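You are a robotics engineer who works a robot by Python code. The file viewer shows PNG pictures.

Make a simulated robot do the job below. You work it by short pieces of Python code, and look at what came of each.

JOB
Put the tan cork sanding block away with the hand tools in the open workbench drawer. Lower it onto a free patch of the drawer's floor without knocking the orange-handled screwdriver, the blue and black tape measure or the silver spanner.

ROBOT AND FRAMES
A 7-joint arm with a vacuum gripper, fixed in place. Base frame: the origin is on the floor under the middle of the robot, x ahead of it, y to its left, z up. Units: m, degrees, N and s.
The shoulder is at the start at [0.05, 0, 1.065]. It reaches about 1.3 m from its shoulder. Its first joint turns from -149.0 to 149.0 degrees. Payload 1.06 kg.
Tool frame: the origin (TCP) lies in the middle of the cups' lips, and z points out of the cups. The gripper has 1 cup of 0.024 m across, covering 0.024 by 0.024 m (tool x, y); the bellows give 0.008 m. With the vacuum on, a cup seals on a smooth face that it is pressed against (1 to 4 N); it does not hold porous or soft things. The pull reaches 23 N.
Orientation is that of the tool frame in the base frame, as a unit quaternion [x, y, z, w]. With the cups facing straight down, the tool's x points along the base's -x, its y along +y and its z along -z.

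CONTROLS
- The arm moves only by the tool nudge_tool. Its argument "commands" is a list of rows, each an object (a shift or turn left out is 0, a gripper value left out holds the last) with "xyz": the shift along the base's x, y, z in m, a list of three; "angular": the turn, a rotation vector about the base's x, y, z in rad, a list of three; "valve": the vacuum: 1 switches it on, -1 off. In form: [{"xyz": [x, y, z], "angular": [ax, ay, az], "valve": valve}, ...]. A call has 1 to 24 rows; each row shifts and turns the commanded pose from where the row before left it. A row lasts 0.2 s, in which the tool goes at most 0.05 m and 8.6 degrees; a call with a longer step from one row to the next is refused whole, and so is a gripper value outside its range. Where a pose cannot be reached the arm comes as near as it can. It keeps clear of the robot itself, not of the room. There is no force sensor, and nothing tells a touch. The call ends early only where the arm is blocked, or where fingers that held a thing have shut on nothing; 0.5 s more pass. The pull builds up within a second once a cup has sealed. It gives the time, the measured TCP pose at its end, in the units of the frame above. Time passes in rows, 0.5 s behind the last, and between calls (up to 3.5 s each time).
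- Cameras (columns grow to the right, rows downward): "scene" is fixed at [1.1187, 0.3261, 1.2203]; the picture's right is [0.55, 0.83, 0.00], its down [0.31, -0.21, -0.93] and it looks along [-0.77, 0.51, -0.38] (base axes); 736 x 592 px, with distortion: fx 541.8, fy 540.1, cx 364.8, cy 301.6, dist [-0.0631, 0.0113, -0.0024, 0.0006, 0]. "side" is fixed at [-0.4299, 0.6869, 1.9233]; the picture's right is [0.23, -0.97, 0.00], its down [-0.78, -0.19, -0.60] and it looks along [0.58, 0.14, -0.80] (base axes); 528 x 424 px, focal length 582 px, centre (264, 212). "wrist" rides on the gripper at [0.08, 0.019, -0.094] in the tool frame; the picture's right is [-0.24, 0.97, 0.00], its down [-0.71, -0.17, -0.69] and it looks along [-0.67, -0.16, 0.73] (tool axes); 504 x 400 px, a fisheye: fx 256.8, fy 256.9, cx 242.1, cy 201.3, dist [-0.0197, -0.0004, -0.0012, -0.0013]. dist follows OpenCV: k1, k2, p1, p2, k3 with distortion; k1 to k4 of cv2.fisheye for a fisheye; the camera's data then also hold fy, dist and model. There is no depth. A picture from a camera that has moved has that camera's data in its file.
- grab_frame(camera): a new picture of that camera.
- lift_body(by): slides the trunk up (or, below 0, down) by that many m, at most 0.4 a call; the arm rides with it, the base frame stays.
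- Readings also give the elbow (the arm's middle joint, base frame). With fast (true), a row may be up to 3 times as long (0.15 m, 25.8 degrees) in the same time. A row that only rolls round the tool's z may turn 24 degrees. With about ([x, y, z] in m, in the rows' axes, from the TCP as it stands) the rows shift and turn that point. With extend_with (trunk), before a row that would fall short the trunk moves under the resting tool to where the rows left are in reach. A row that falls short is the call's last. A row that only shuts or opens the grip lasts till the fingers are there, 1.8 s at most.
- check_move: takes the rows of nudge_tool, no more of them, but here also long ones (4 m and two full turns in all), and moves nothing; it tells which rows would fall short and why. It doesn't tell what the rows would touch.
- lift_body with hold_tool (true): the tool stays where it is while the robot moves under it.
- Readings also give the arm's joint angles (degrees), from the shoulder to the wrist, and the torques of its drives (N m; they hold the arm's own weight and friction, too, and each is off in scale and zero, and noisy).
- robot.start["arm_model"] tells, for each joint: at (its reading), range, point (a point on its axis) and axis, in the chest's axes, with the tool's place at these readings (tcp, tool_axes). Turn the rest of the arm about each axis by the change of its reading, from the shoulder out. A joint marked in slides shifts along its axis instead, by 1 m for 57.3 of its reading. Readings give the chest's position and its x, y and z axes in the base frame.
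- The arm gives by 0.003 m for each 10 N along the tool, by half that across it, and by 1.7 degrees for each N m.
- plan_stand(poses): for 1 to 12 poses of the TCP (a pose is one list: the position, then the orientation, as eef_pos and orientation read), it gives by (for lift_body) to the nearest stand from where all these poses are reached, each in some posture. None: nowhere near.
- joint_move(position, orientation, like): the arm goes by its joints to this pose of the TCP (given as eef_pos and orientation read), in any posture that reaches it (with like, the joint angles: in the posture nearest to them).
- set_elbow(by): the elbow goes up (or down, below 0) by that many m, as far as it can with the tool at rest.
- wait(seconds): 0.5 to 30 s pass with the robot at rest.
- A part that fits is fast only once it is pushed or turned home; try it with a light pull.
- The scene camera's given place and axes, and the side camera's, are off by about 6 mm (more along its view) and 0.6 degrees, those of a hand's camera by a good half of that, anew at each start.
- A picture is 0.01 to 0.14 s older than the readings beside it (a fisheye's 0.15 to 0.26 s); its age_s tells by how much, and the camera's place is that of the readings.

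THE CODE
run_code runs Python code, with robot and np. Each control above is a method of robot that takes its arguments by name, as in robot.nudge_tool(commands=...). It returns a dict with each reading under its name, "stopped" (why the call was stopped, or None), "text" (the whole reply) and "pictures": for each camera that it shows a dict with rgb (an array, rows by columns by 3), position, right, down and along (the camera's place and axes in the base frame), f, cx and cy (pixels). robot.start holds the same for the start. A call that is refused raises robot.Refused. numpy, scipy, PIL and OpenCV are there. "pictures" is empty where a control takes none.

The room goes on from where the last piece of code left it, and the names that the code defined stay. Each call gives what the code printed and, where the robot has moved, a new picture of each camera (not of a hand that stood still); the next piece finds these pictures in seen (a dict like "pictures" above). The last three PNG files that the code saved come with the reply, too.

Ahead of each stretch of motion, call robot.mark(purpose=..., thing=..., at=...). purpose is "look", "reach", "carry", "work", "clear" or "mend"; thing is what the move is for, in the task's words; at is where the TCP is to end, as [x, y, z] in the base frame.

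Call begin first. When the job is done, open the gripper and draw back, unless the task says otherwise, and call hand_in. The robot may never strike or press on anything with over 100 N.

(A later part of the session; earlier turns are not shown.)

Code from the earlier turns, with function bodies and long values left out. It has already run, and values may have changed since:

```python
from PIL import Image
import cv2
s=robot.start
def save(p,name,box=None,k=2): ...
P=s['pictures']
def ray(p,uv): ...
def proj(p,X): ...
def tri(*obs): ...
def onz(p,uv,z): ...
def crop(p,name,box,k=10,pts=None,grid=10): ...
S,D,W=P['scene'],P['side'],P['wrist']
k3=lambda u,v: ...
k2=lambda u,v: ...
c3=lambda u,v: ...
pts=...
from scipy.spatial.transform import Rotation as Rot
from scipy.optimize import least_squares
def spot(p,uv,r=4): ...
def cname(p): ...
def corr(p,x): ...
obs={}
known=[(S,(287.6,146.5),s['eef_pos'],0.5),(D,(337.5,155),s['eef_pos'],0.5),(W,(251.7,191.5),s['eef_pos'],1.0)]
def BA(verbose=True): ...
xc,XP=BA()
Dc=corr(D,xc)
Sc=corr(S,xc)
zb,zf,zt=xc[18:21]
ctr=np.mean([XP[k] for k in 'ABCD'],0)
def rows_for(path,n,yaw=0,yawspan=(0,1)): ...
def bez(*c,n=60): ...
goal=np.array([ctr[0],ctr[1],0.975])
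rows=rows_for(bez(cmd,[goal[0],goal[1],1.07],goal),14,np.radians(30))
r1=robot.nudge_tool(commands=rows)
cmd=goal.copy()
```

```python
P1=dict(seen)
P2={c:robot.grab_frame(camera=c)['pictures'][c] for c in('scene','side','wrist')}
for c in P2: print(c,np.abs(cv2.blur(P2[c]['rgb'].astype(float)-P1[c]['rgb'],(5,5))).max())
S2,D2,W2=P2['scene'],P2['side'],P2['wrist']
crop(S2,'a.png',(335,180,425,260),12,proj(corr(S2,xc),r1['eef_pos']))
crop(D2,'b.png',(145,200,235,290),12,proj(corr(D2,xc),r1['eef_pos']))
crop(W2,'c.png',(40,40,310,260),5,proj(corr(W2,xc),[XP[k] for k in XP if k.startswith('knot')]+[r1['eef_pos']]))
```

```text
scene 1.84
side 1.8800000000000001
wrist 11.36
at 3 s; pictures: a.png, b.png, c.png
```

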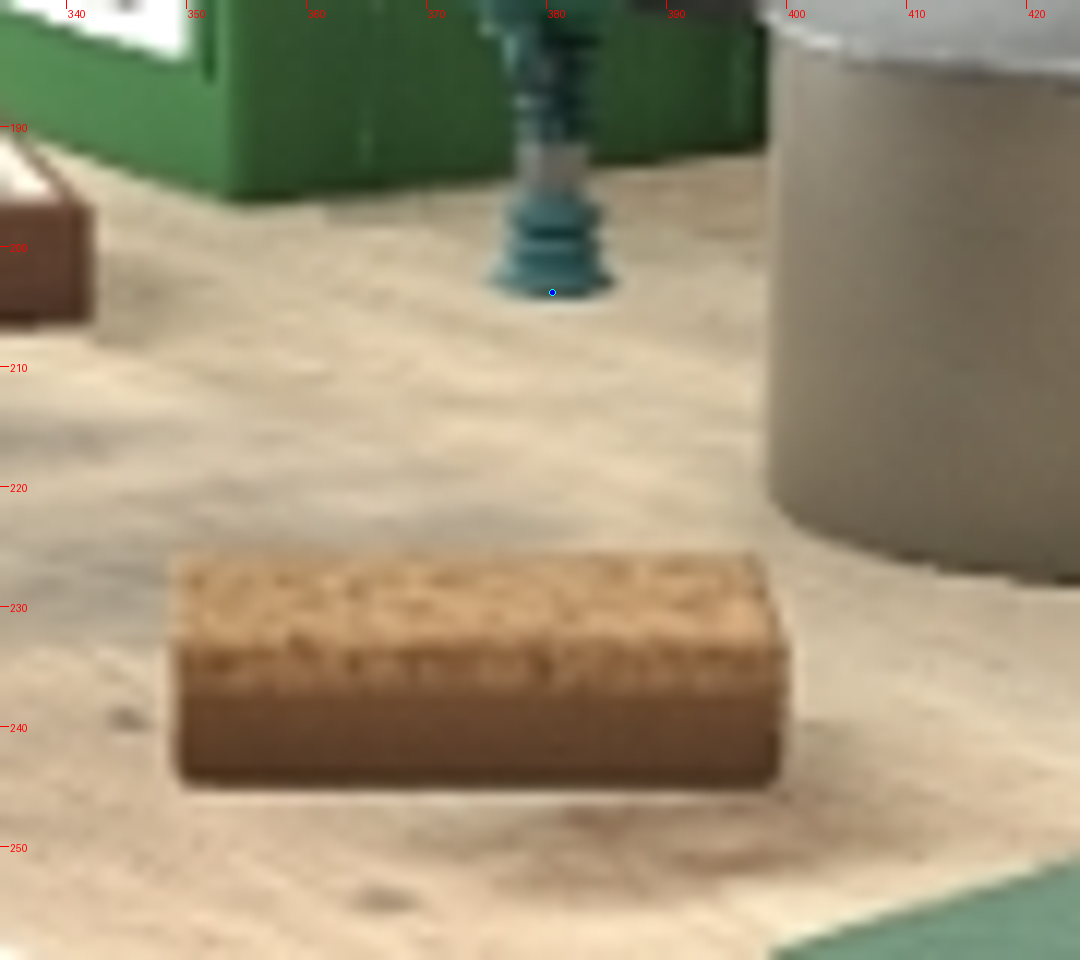

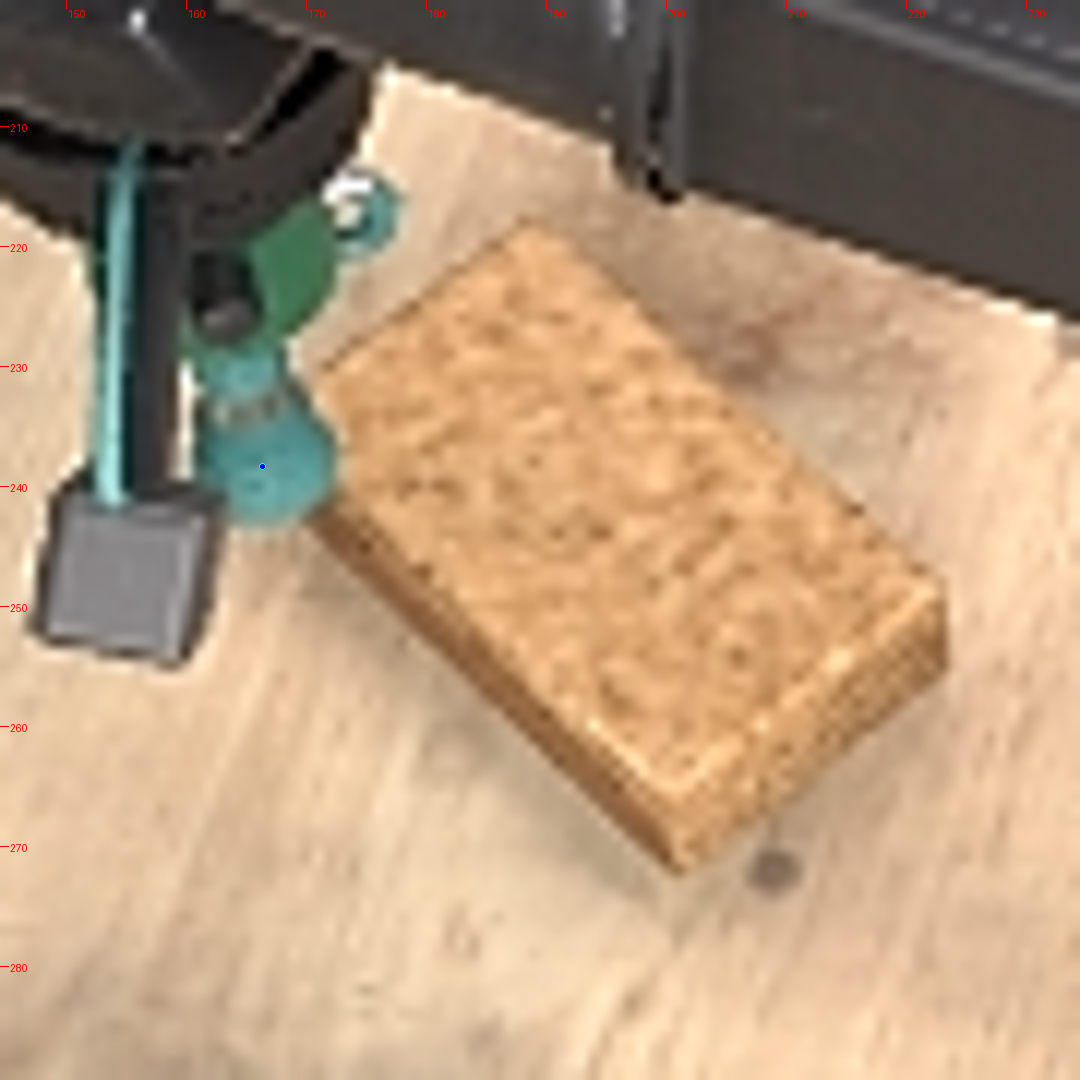

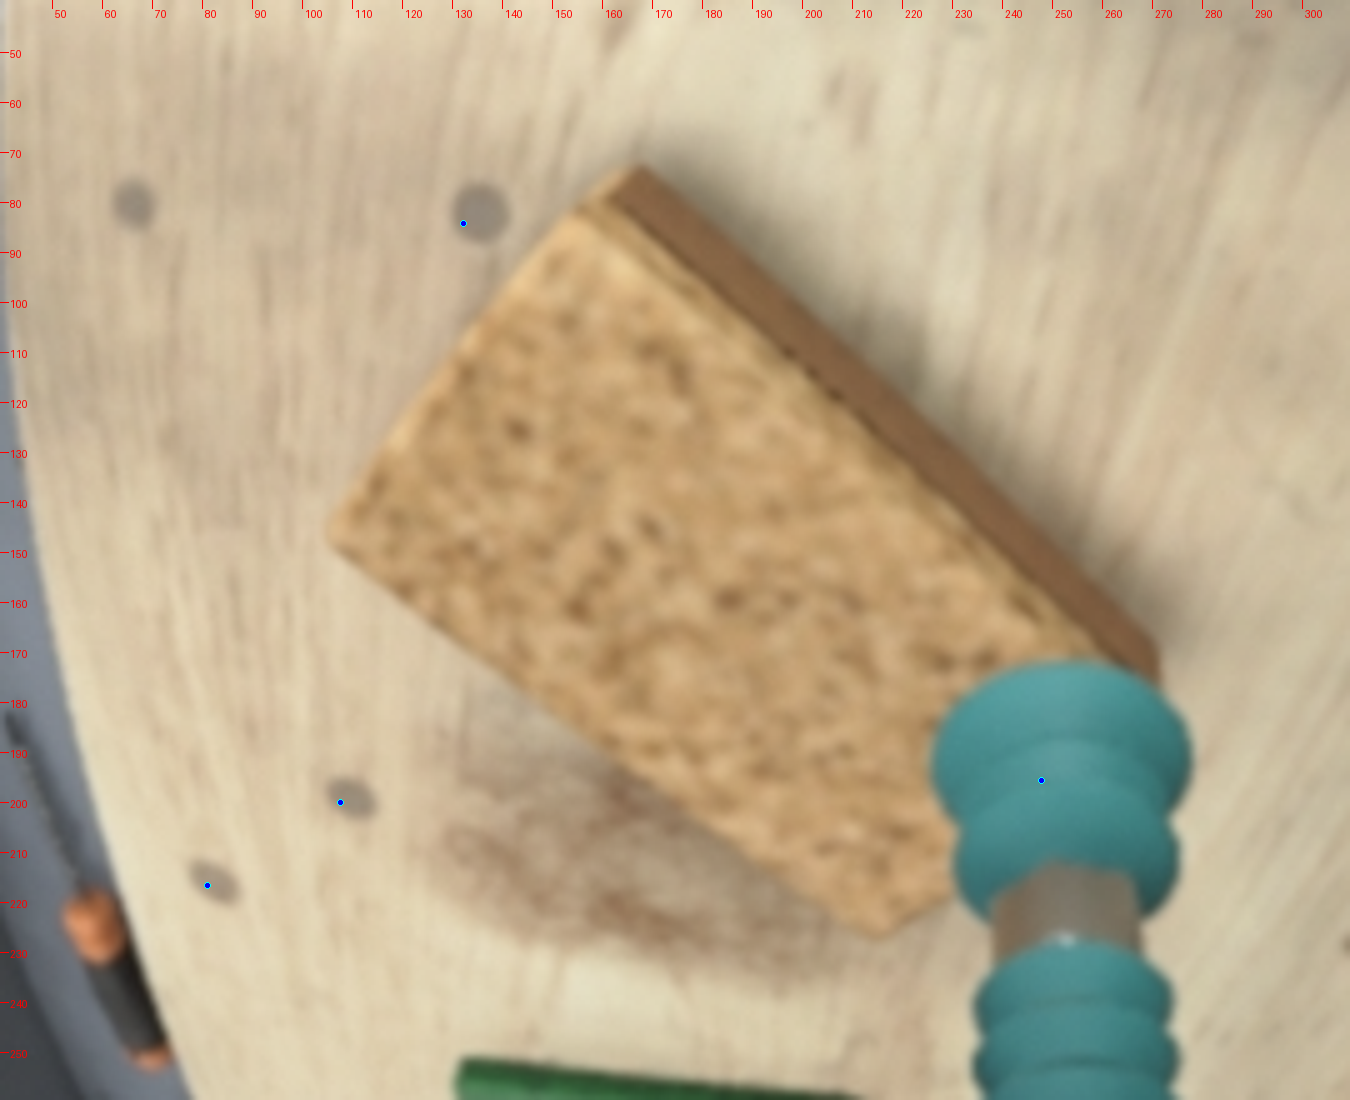

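```python
for p,r in((W,s),(P1['wrist'],r1),(W2,r1)):
    Rt=Rot.from_quat(r['orientation']).as_matrix()
    print(Rt.T@(p['position']-np.array(r['eef_pos'])),Rt.T@p['right'],Rt.T@p['along'])
am=s['arm_model']
def fk(r):
    q=np.array(r['joint angles'])-am['at'];X=np.array(am['tcp']);
    for i in range(6,-1,-1):
        a=np.array(am['axis'][i]);p0=np.array(am['point'][i])
        X=X+a*q[i]/57.3 if am['slides'][i] else p0+Rot.from_rotvec(a*np.radians(q[i])).apply(X-p0)
    return np.array(r['chest position'])+np.array(r['chest axes']).T@X
print(fk(s),s['eef_pos'],fk(r1),r1['eef_pos'],cmd)
def wfix(p,tcp,r):
    Rt=Rot.from_quat(r['orientation']).as_matrix();q=dict(p);q['position']=np.array(tcp)+Rt@np.array([.0795,.019,-.094]);return q
tcp0=(np.array(s['eef_pos'])+fk(s))/2;tcp1=(np.array(r1['eef_pos'])+cmd)/2
Wf=wfix(W,tcp0,s);W2f=wfix(W2,tcp1,r1)
for k in obs: obs[k]=[(Wf if p is W else p,uv,sg) for p,uv,sg in obs[k]]
known=[(S,(287.6,146.5),tcp0,0.5),(D,(337.5,155),tcp0,0.5),(Wf,(251.7,191.5),tcp0,1.0),(S2,(380.6,203.0),tcp1,.5),(D2,(166.5,237.8),tcp1,.5),(W2f,(251.7,191.5),tcp1,1.0)]
obs['knot5'].append((W2f,spot(W2,(135.6,82),9),1.0));obs['knot3'].append((W2f,spot(W2,(109.7,199),8),1.0));obs['knot1'].append((W2f,spot(W2,(82.4,216),8),1.0))
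obs['knot6']=[(D,spot(D,k3(716,830)),.4),(W2f,spot(W2,(66.3,80.4),8),1.0)]
obs['A']=[(S2,(400.3,233),1),(D2,(188.5,217),1),(W2f,(215,229),2)]
obs['B']=[(S2,(349,233.3),1),(D2,(223.5,248),1),(W2f,(103,146.5),2)]
obs['C']=[(S2,(348.7,226),1),(D2,(200,266),1),(W2f,(155,82),2)]
del obs['D']
xc,XP=BA();zb,zf,zt=xc[18:21]
ctr=(XP['A']+XP['C'])/2;ab=XP['A']-XP['B'];print(ctr,np.linalg.norm(ab),np.linalg.norm(XP['B']-XP['C']),np.degrees(np.arctan2(ab[1],ab[0])))
ring=[ctr+[.012*np.cos(a),.012*np.sin(a),0] for a in np.linspace(0,6.28,13)]
crop(W2,'c.png',(40,40,310,260),4,proj(corr(W2f,xc),ring));crop(D2,'b.png',(145,200,235,290),8,proj(corr(D2,xc),ring))
```

```text
[ 0.0785  0.018  -0.0946] [-0.2353  0.972  -0.0024] [-0.6659 -0.1593  0.7289]
[ 0.0793  0.0205 -0.0931] [-0.2365  0.9717  0.0018] [-0.6658 -0.1635  0.7279]
[ 0.0793  0.0205 -0.0931] [-0.2365  0.9717  0.0018] [-0.6658 -0.1635  0.7279]
[0.2968 0.7251 1.1301] [0.2967, 0.7249, 1.1298] [0.1443 1.0215 0.9747] [0.1444, 1.0217, 0.9749] [0.1451 1.0227 0.975 ]
cams [[-0.0001 -0.006  -0.0091 -0.0028  0.0064 -0.0054]
 [-0.002   0.0023 -0.0002 -0.0044  0.0012  0.0007]
 [-0.0044 -0.      0.0032  0.0034  0.      0.0018]] z [0.901  0.7482 0.9265] [0.0009 0.0013 0.0013] rms 0.595417775243162
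sd of bench-floor 0.0007812215706837363
knot1 [0.2873 0.8774 0.901 ] [0.001  0.0007 0.0009] [0.2, 0.2, 0.0, 0.9]
knot2 [0.4766 0.8774 0.901 ] [0.0015 0.001  0.0009] [0.2, 0.1, 0.0]
knot3 [0.2504 0.9152 0.901 ] [0.001  0.0007 0.0009] [0.2, 0.2, 0.1, 0.8]
knot4 [0.518  0.9323 0.901 ] [0.0016 0.0011 0.0009] [0.1, 0.1, 0.2]
knot5 [0.1316 0.9374 0.901 ] [0.0009 0.0007 0.0009] [0.1, 0.2, 0.5]
fl1 [0.4071 0.8395 0.7482] [0.0016 0.0011 0.0013] [0.1, 0.1, 0.2]
fl2 [0.438  0.8695 0.7482] [0.0017 0.0013 0.0013] [0.1, 0.1]
fl3 [0.2875 0.8402 0.7482] [0.0013 0.001  0.0013] [0.2, 0.1, 0.2]
fl4 [0.2916 0.7117 0.7482] [0.0014 0.0009 0.0013] [0.1, 0.1, 0.0]
A [0.2331 1.0156 0.9265] [0.0021 0.002  0.0014] [1.1, 2.1, 4.2]
B [0.1748 0.9216 0.9265] [0.0018 0.0017 0.0014] [0.6, 2.0, 3.7]
C [0.1213 0.9562 0.9265] [0.0014 0.0015 0.0014] [1.1, 2.9, 3.4]
benchcorner [0.8484 0.8464 0.899 ] [0.003  0.0023 0.0019] [0.2, 0.4, 0.4]
sd neck [0.5183 0.7007 0.7673] [0.0024 0.0017 0.0021] [0.5, 0.7, 0.2]
sd hole [0.5943 0.7127 0.7792] [0.0029 0.0021 0.0024] [0.3, 0.5]
spanner [0.3083 0.8084 0.7514] [0.0019 0.0016 0.0024] [0.7, 0.8, 0.2]
knot6 [0.1363 0.8775 0.901 ] [0.001  0.0009 0.0009] [0.3, 0.7]
[array([-0.3, -0. ]), array([-0.1,  0. ]), array([-0.3,  0.6]), array([-0.3,  0.5]), array([0.3, 0.3]), array([0.7, 0.2])]
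[0.1772 0.9859 0.9265] 0.11059361841281509 0.06370768082815971 58.19105401092368
at 3 s; pictures: c.png, b.png
```

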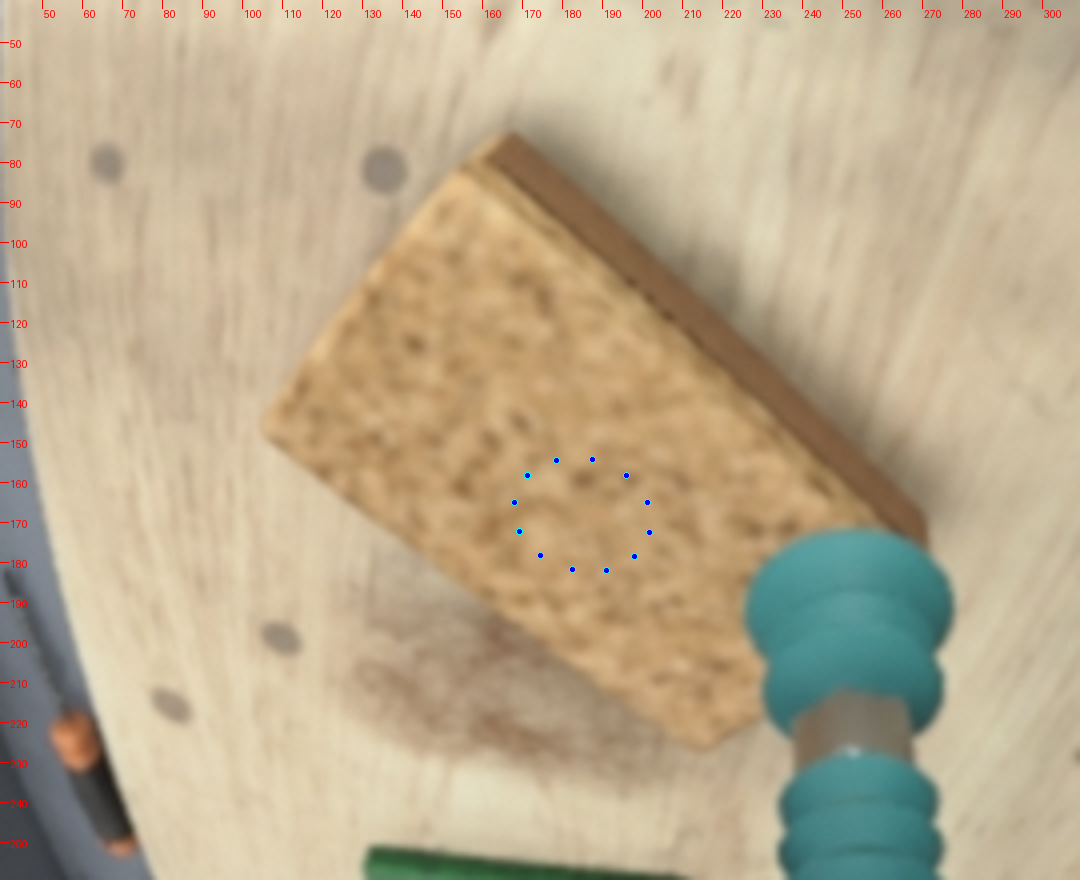

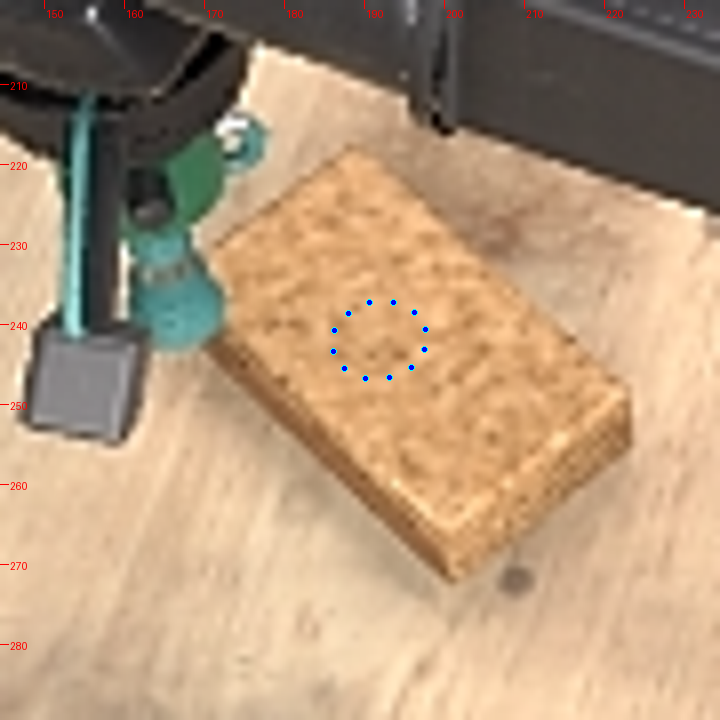

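```python
for c in P2: print(c,P[c]['age_s'],P1[c]['age_s'],P2[c]['age_s'])
P3={}
for c in('scene','side','wrist'):
    g=robot.grab_frame(camera=c);P3[c]=g['pictures'][c];print(g.get('t'),P3[c]['age_s'],np.abs(cv2.blur(P3[c]['rgb'].astype(float)-P2[c]['rgb'],(5,5))).max())
for k in 'ABC': print(k,[onz(corr(p,xc),uv,.930)[:2] for p,uv,_ in obs[k]])
def ortho(p,c,z,half=.08,res=.0005):
    n=int(2*half/res);g=(np.arange(n)-n/2+.5)*res
    xx,yy=np.meshgrid(c[0]+g,c[1]-g);uv=proj(p,np.c_[xx.ravel(),yy.ravel(),np.full(n*n,z)]).reshape(n,n,2).astype(np.float32)
    return cv2.remap(p['rgb'],uv[...,0],uv[...,1],cv2.INTER_CUBIC)
ims=[ortho(corr(p,xc),ctr,.930) for p in(W2f,D2,S2)]
ims2=[ortho(corr(p,xc),ctr,.930) for p in(wfix(P3['wrist'],tcp1,r1),P3['side'],P3['scene'])]
Image.fromarray(np.vstack([np.hstack(ims),np.hstack(ims2)])).resize((1440,960)).save('a.png')
```

```text
scene 0.129 0.129 0.129
side 0.114 0.114 0.114
wrist 0.191 0.19 0.19
None 0.129 1.8800000000000001
None 0.114 1.76
None 0.19 4.08
A [array([0.2382, 1.009 ]), array([0.2338, 1.0111]), array([0.228 , 1.0184])]
B [array([0.1823, 0.9157]), array([0.1762, 0.9182]), array([0.1703, 0.9261])]
C [array([0.1295, 0.9483]), array([0.1243, 0.9519]), array([0.1191, 0.959 ])]
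at 3 s; pictures: a.png
```

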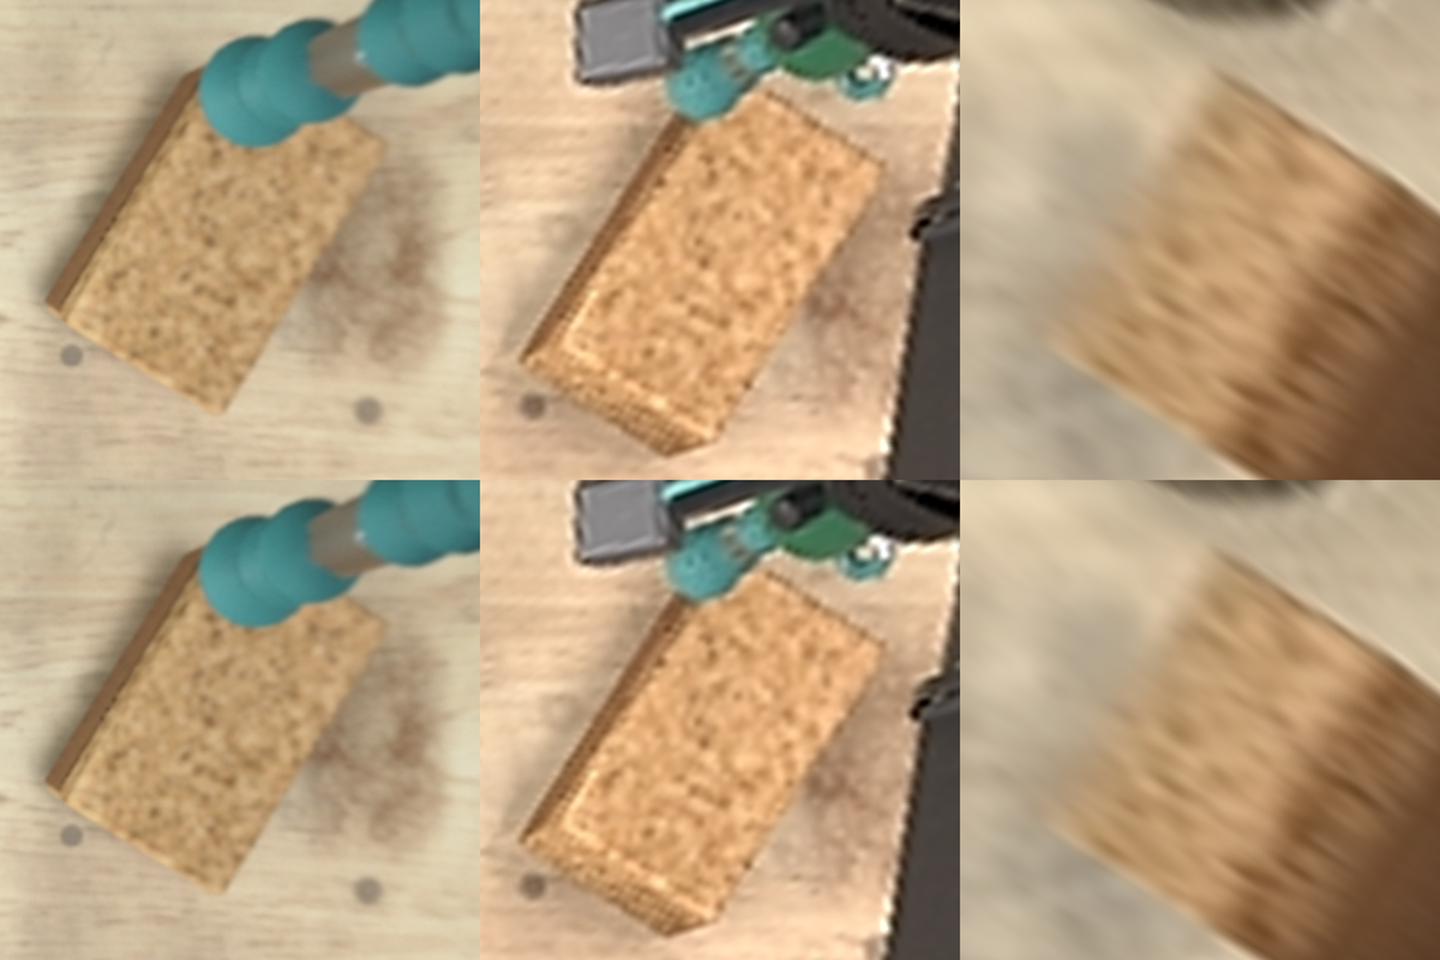

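```python
r2=robot.wait(seconds=0.8);print(r2['text'])
P4={c:robot.grab_frame(camera=c)['pictures'][c] for c in('scene','side','wrist')}
S4,D4,W4=P4['scene'],P4['side'],wfix(P4['wrist'],tcp1,r1)
ims2=[ortho(corr(p,xc),ctr,.930) for p in(W4,D4,S4)]
Image.fromarray(np.vstack([np.hstack(ims),np.hstack(ims2)])).resize((1440,960)).save('a.png')
```

```text
t: 4.1
eef_pos: [0.1445, 1.0215, 0.9751]
orientation: [-0.26, 0.966, -0.001, -0.002]
joint angles: [-84.7, 95.7, 16.9, 14.7, 0.1, -95.9, 54.6]
joint torques: [0.24, 28.16, 3.82, 2.7, -0.1, -0.04, -0.1]
elbow: [0.1353, 0.9238, 1.1617]
trunk travel left (down, up): [-0.56, 0.15]
chest position: [-0.0001, 0.0003, 1.0652]
chest axes: [[1.0, 0.0, 0.0001], [0.0, 1.0, -0.0002], [-0.0001, 0.0002, 1.0]]
at 4 s; pictures: scene, wrist, side, a.png
```

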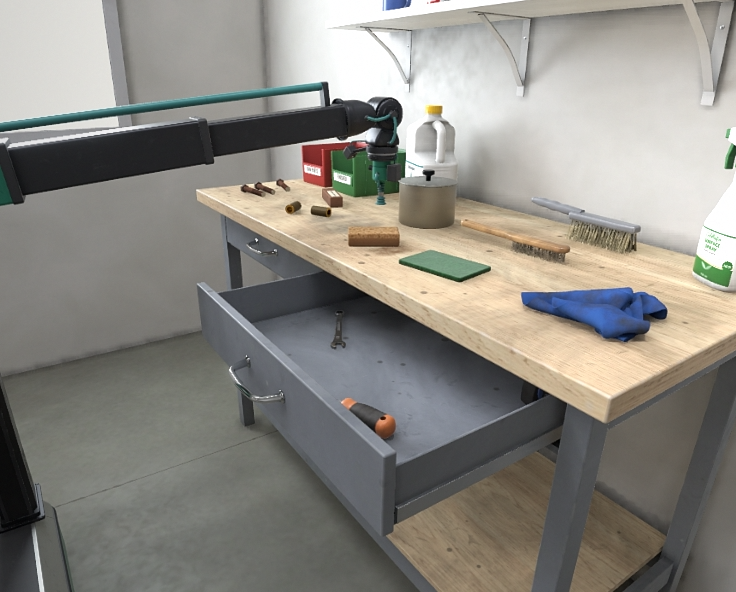

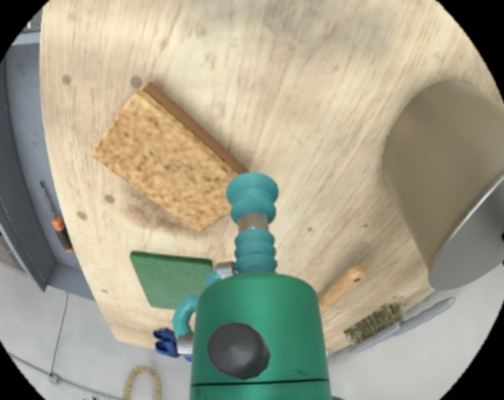

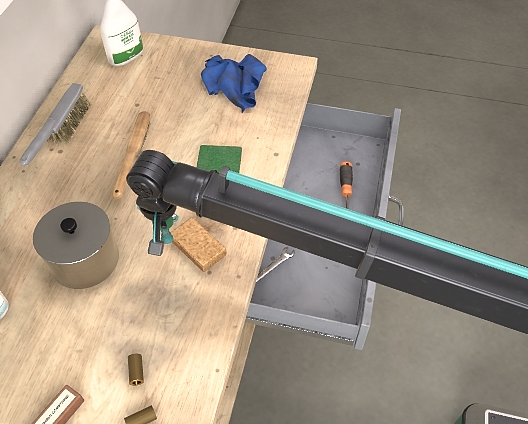

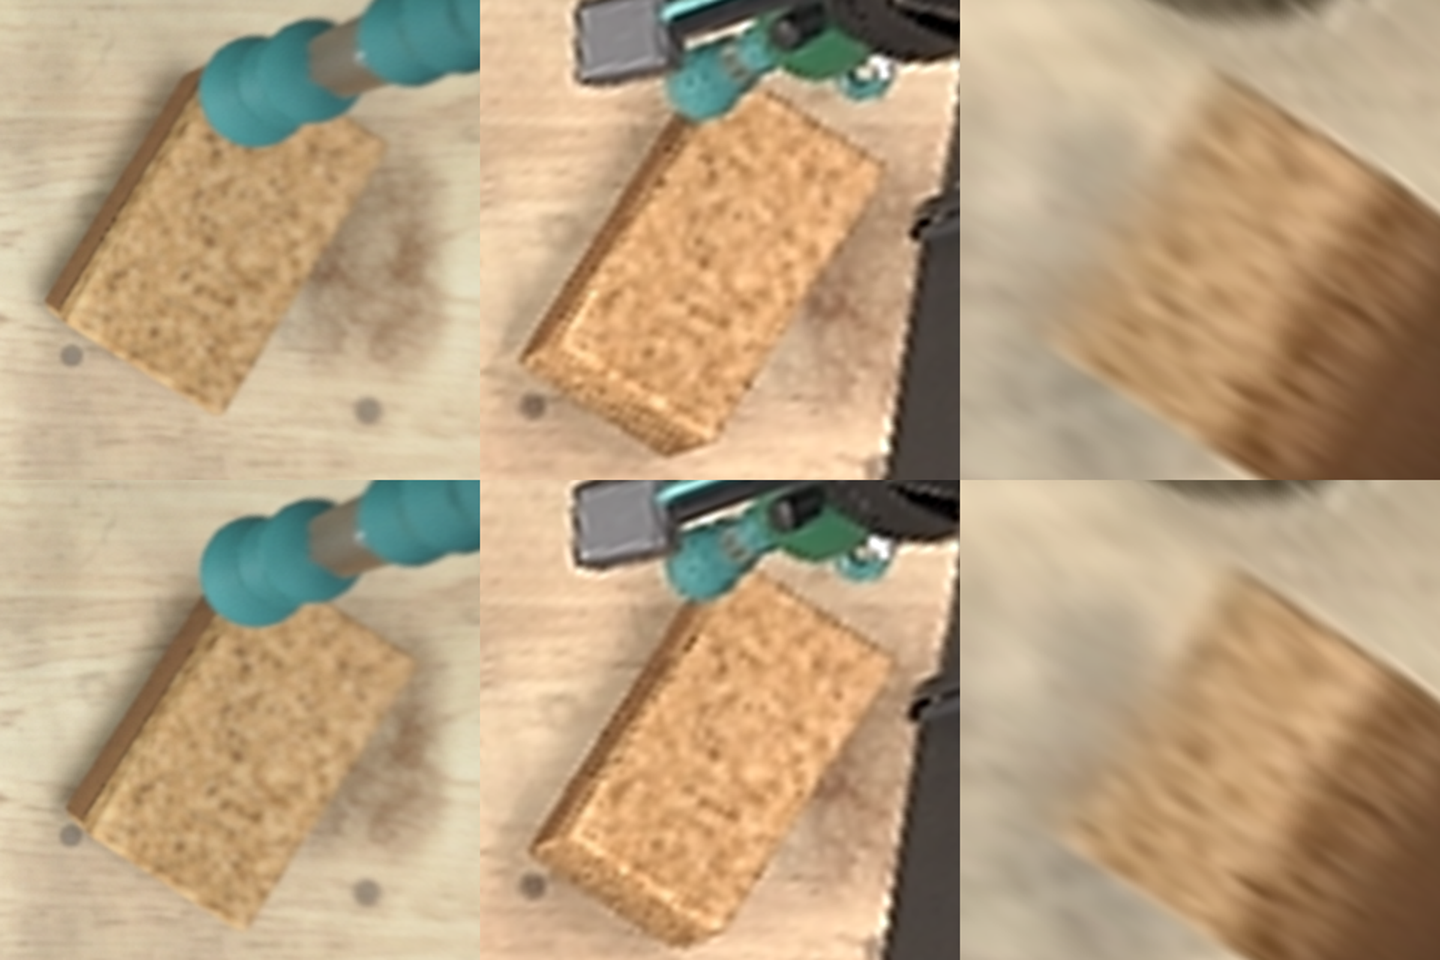

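```python
tcp1=np.array([.1445,1.0216,.975]);W4=wfix(P4['wrist'],tcp1,r1)
for k in obs: obs[k]=[((W4,spot(W4,spot(W4,(uv[0]-.3,uv[1]-.6),9),9),.6) if p is W2f else (p,uv,sg)) for p,uv,sg in obs[k]]
for k in 'ABCD': obs[k]=[(p,uv,1.0) for p,uv in pts[k]]
known=known[:3]+[(S2,(380.6,203.0),tcp1,.5),(D2,(166.5,237.8),tcp1,.5),(W4,(251.7,191.5),tcp1,1.0)]
xc,XP=BA();zb,zf,zt=xc[18:21]
c0=np.array([.182,.979,.93])
def hp(im):
    g=im.astype(np.float32).mean(2);return cv2.GaussianBlur(g,(0,0),2)-cv2.GaussianBlur(g,(0,0),10)
for z in np.arange(.924,.938,.002):
    a=hp(ortho(corr(W4,xc),c0,z,.02));b=hp(ortho(corr(D4,xc),c0,z,.025))
    m=cv2.matchTemplate(b,a,cv2.TM_CCOEFF_NORMED);i=np.unravel_index(m.argmax(),m.shape);print(round(z,3),round(float(m[10,10]),2),round(float(m.max()),2),(np.array(i)-10)*.5)
def boxpts(c,yaw,L=.11,Wd=.063,H=.029):
    R=Rot.from_euler('z',yaw,degrees=True)
    return np.array([c+R.apply([sx*L/2,sy*Wd/2,-h]) for h in(0,H) for sx,sy in((1,1),(1,-1),(-1,-1),(-1,1))])
bp=np.vstack([boxpts(c0,56),c0])
crop(S4,'a.png',(335,180,425,260),10,proj(corr(S4,xc),bp));crop(D4,'b.png',(145,200,235,290),10,proj(corr(D4,xc),bp));crop(W4,'c.png',(40,40,310,260),4,proj(corr(W4,xc),bp))
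```

```text
cams [[ 0.0007 -0.0062 -0.007  -0.0025  0.0051 -0.0055]
 [-0.0016  0.0017  0.0032 -0.0048  0.0014 -0.0006]
 [-0.0043 -0.      0.0042  0.0035  0.0007 -0.0007]] z [0.9013 0.749  0.9302] [0.0009 0.0013 0.0014] rms 0.34570705608903346
sd of bench-floor 0.0007654269013924254
knot1 [0.2873 0.8766 0.9013] [0.001  0.0007 0.0009] [0.1, 0.2, 0.1, 0.4]
knot2 [0.4759 0.877  0.9012] [0.0014 0.001  0.0009] [0.2, 0.0, 0.1]
knot3 [0.2504 0.9143 0.9013] [0.0009 0.0007 0.0009] [0.1, 0.2, 0.0, 0.2]
knot4 [0.5171 0.9318 0.9013] [0.0016 0.0011 0.0009] [0.1, 0.1, 0.1]
knot5 [0.1316 0.9367 0.9013] [0.0007 0.0006 0.0009] [0.1, 0.1, 0.1]
fl1 [0.4068 0.839  0.749 ] [0.0015 0.0011 0.0013] [0.1, 0.1, 0.2]
fl2 [0.4375 0.8689 0.749 ] [0.0016 0.0013 0.0013] [0.1, 0.1]
fl3 [0.2875 0.8394 0.749 ] [0.0013 0.001  0.0013] [0.2, 0.0, 0.2]
fl4 [0.2919 0.7114 0.749 ] [0.0013 0.0009 0.0013] [0.1, 0.1, 0.0]
A [0.1989 1.054  0.9302] [0.0022 0.0019 0.0014] [0.2, 0.2]
B [0.1435 0.9604 0.9302] [0.0021 0.0018 0.0014] [0.4, 0.4]
C [0.0921 0.9926 0.9302] [0.0021 0.0018 0.0014] [0.3, 0.2]
benchcorner [0.8468 0.8467 0.899 ] [0.0029 0.0023 0.0018] [0.2, 0.3, 0.3]
sd neck [0.5179 0.7008 0.768 ] [0.0024 0.0016 0.0021] [0.4, 0.7, 0.1]
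sd hole [0.5937 0.7127 0.7798] [0.0029 0.0021 0.0023] [0.2, 0.4]
spanner [0.3083 0.8078 0.7523] [0.0019 0.0015 0.0023] [0.7, 0.8, 0.2]
knot6 [0.1363 0.877  0.9013] [0.0008 0.0007 0.0009] [0.1, 0.1]
D [0.1469 1.0842 0.9302] [0.0021 0.0019 0.0014] [0.3, 0.2]
[array([-0.2, -0.1]), array([-0.1, -0. ]), array([-0.6,  0.5]), array([-0.2,  0.5]), array([-0.1,  0.5]), array([0.5, 0.2])]
0.924 0.35 0.9 [-2.5 -1.5]
0.926 0.6 0.91 [-1.5 -1. ]
0.928 0.82 0.94 [-0.5 -1. ]
0.93 0.92 0.95 [ 0.  -0.5]
0.932 0.83 0.96 [1. 0.]
0.934 0.59 0.94 [2.  0.5]
0.936 0.28 0.91 [3. 1.]
at 4 s; pictures: a.png, b.png, c.png
```

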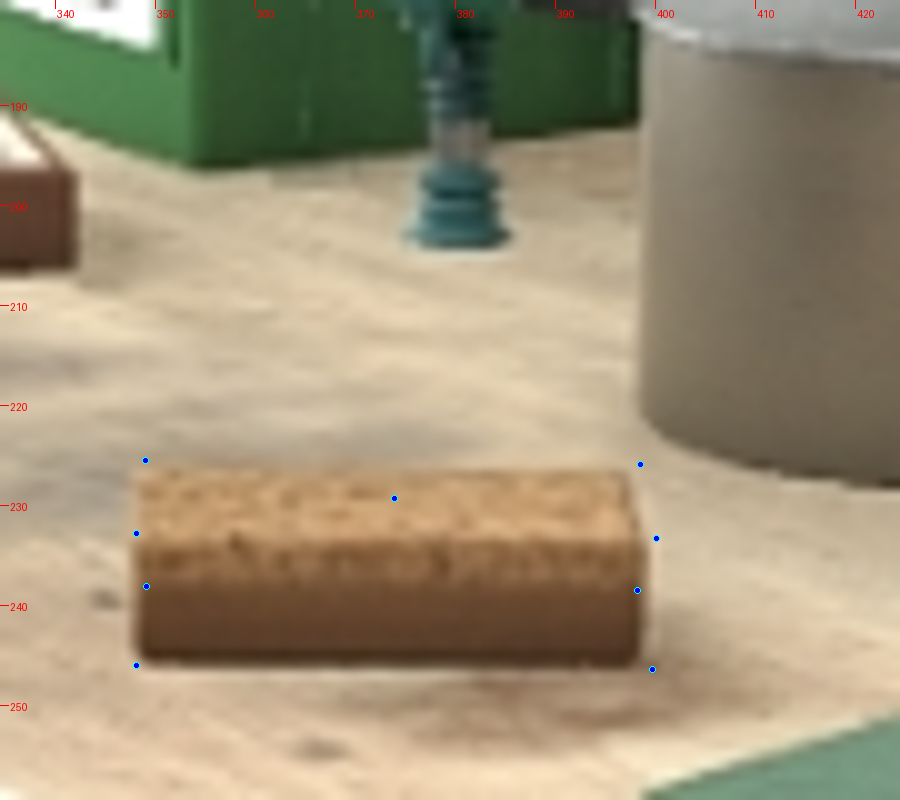

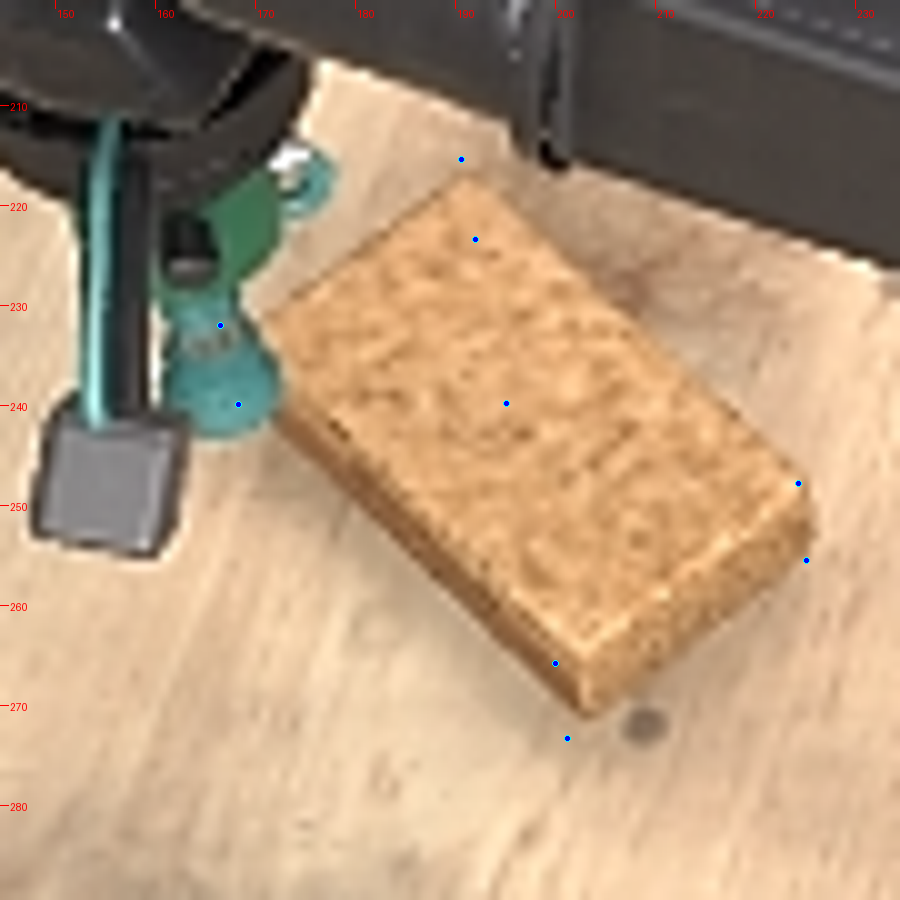

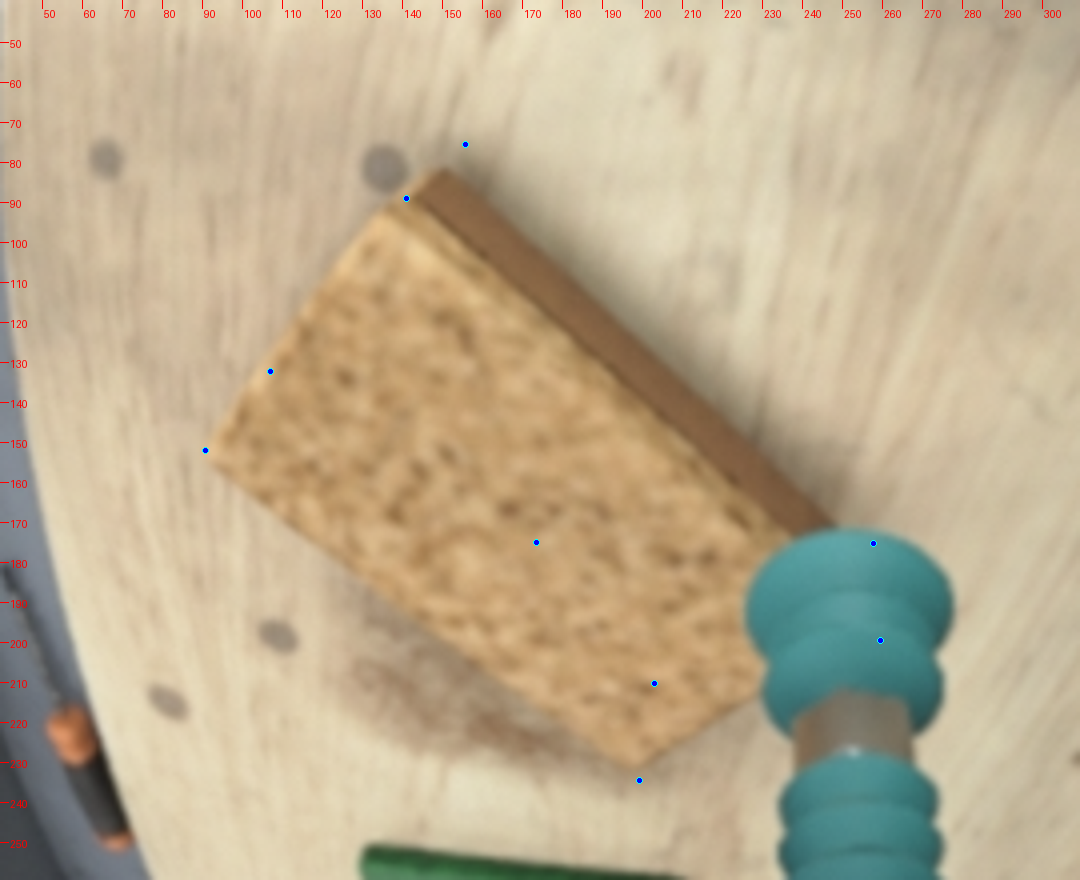

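```python
g=np.array([.1833,.9777,.926])
robot.mark(purpose='reach',thing='tan cork sanding block',at=g.tolist())
path=np.vstack([bez(cmd,[g[0],g[1],.972],[g[0],g[1],.965],[g[0],g[1],.942]),[g]])
rows=rows_for(path,10)
rows[-2]['valve']=1
rows+=[{'valve':1},{}]
r3=robot.nudge_tool(commands=rows);cmd=g.copy();print(r3['text'],r3['stopped'])
P5={c:robot.grab_frame(camera=c)['pictures'][c] for c in('scene','side','wrist')}
crop(P5['scene'],'a.png',(335,180,425,260),10,proj(corr(S4,xc),r3['eef_pos']));crop(P5['wrist'],'c.png',(100,40,400,340),3)
```

```text
t: 6.6
eef_pos: [0.1831, 0.9767, 0.9281]
orientation: [-0.26, 0.966, 0.002, 0.001]
joint angles: [-82.2, 93.2, 15.6, 13.5, -0.1, -92.9, 52.1]
joint torques: [-0.12, 2.15, 0.66, 0.41, -0.12, -0.09, -0.12]
elbow: [0.1703, 0.8797, 1.1138]
joints allow a turn about the tool's z of: [120.0, -220.0]
trunk travel left (down, up): [-0.56, 0.15]
chest position: [-0.0001, -0.0001, 1.0653]
chest axes: [[1.0, 0.0, 0.0001], [0.0, 1.0, 0.0002], [-0.0001, -0.0002, 1.0]] None
at 7 s; pictures: scene, wrist, side, a.png, c.png
```

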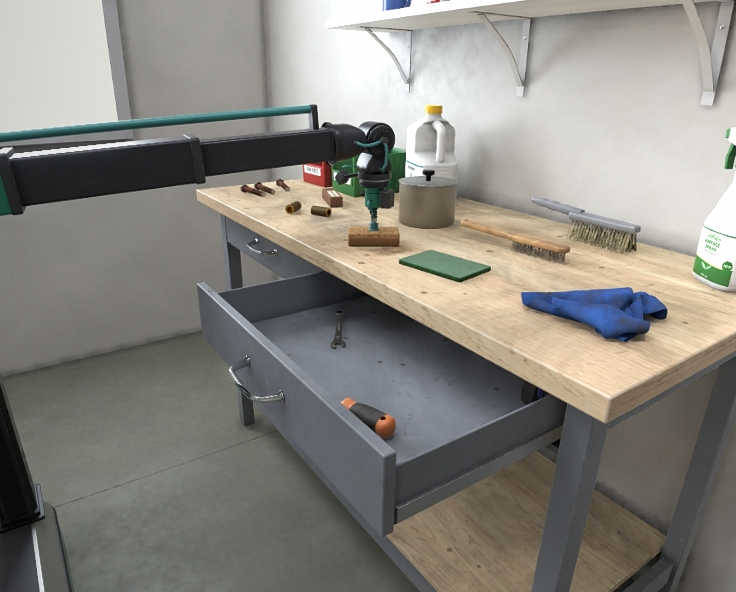

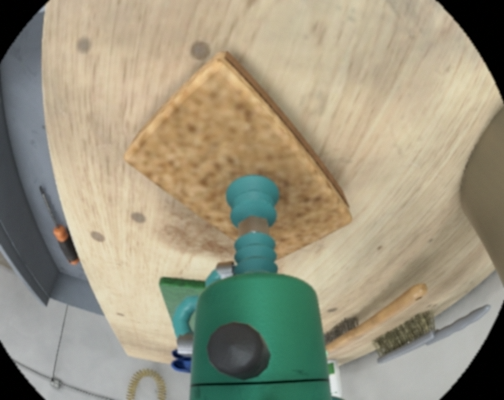

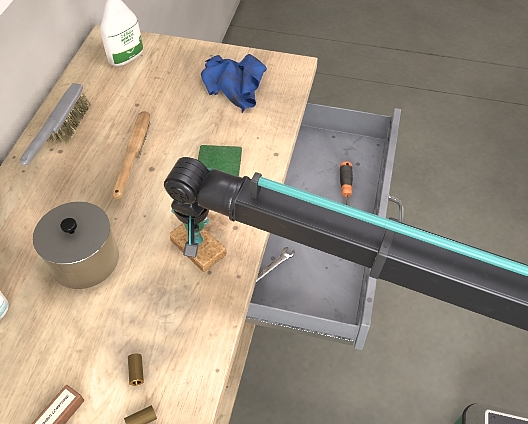

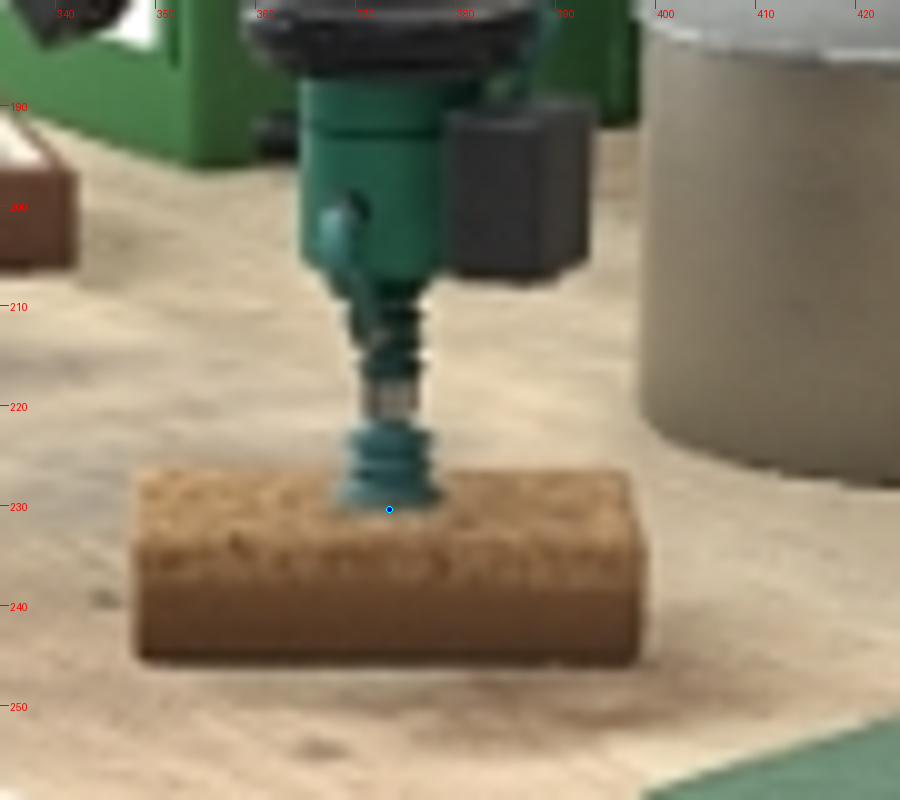

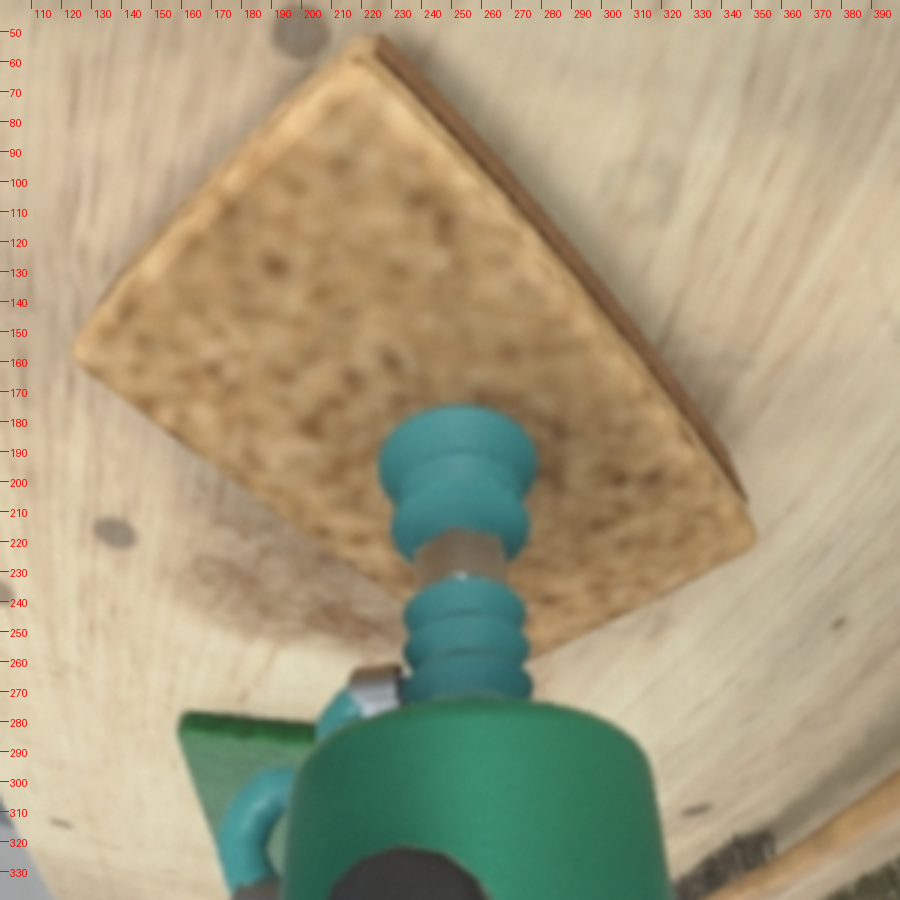

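```python
place=np.array([.278,.707,.777])
robot.mark(purpose='carry',thing='tan cork sanding block',at=place.tolist())
g=cmd+[0,0,.045]
r4=robot.nudge_tool(commands=rows_for([cmd,g],5));cmd=g.copy();print(r4['text'],r4['stopped'])
```

```text
t: 8.0
eef_pos: [0.1845, 0.9757, 0.9703]
orientation: [-0.26, 0.966, 0.001, 0.001]
joint angles: [-82.2, 95.7, 15.7, 13.6, -0.1, -95.5, 52.1]
joint torques: [0.5, 6.4, 0.86, 0.51, -0.13, -0.11, -0.14]
elbow: [0.1708, 0.8825, 1.153]
joints allow a turn about the tool's z of: [120.0, -220.0]
trunk travel left (down, up): [-0.56, 0.15]
chest position: [-0.0001, 0.0003, 1.0652]
chest axes: [[1.0, 0.0, 0.0001], [0.0, 1.0, -0.0002], [-0.0001, 0.0002, 1.0]] None
at 8 s; pictures: scene, wrist, side
```

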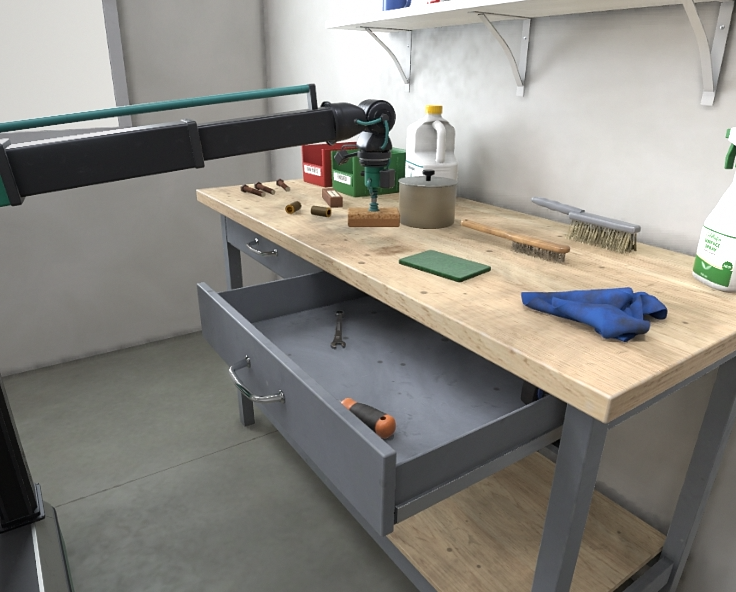

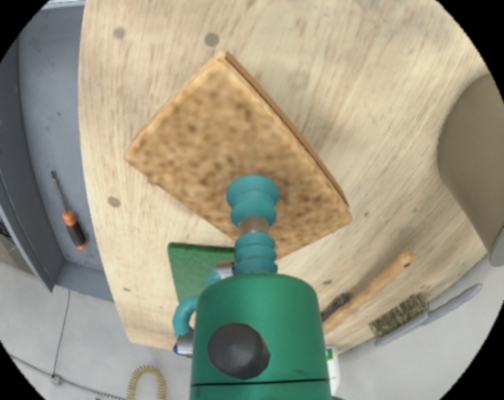

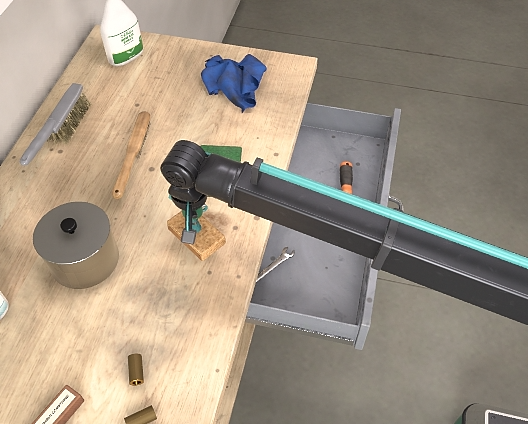

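```python
g=np.array([place[0],place[1],.805])
a=cmd+(np.r_[place[:2],.975]-cmd)*.6
path=np.vstack([[cmd],bez(a,[place[0],place[1],.977],[place[0],place[1],.885]),[g]])
rows=rows_for(path,18,np.radians(-57),(0,.6))
p=cmd.copy();yw=57
for r in rows:
    p=p+r['xyz'];yw+=np.degrees(r['angular'][2]);b=boxpts(p+[0,0,.002],yw)
    assert b[:,2].min()>.925 or b[:,1].max()<.80,(p,yw)
    assert b[:,1].min()>.66
print(max(np.linalg.norm(r['xyz']) for r in rows),max(abs(np.degrees(r['angular'][2])) for r in rows))
robot.mark(purpose='carry',thing='tan cork sanding block',at=[place[0],place[1],.7755])
r5=robot.nudge_tool(commands=rows);cmd=g.copy();print(r5['text'],r5['stopped'])
```

```text
0.03632661049352025 8.257621116076573
t: 11.8
eef_pos: [0.2768, 0.7075, 0.8054]
orientation: [0.234, 0.972, 0.0, 0.0]
joint angles: [-72.2, 84.8, 8.6, 6.7, 0.0, -84.8, 99.3]
joint torques: [-0.18, 4.42, -1.39, -0.06, -0.09, 0.08, -0.15]
elbow: [0.2474, 0.6124, 1.0075]
joints allow a turn about the tool's z of: [70.0, -270.0]
trunk travel left (down, up): [-0.56, 0.15]
chest position: [-0.0001, 0.0002, 1.0652]
chest axes: [[1.0, 0.0, 0.0001], [0.0, 1.0, -0.0001], [-0.0001, 0.0001, 1.0]] None
at 12 s; pictures: scene, wrist, side
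```

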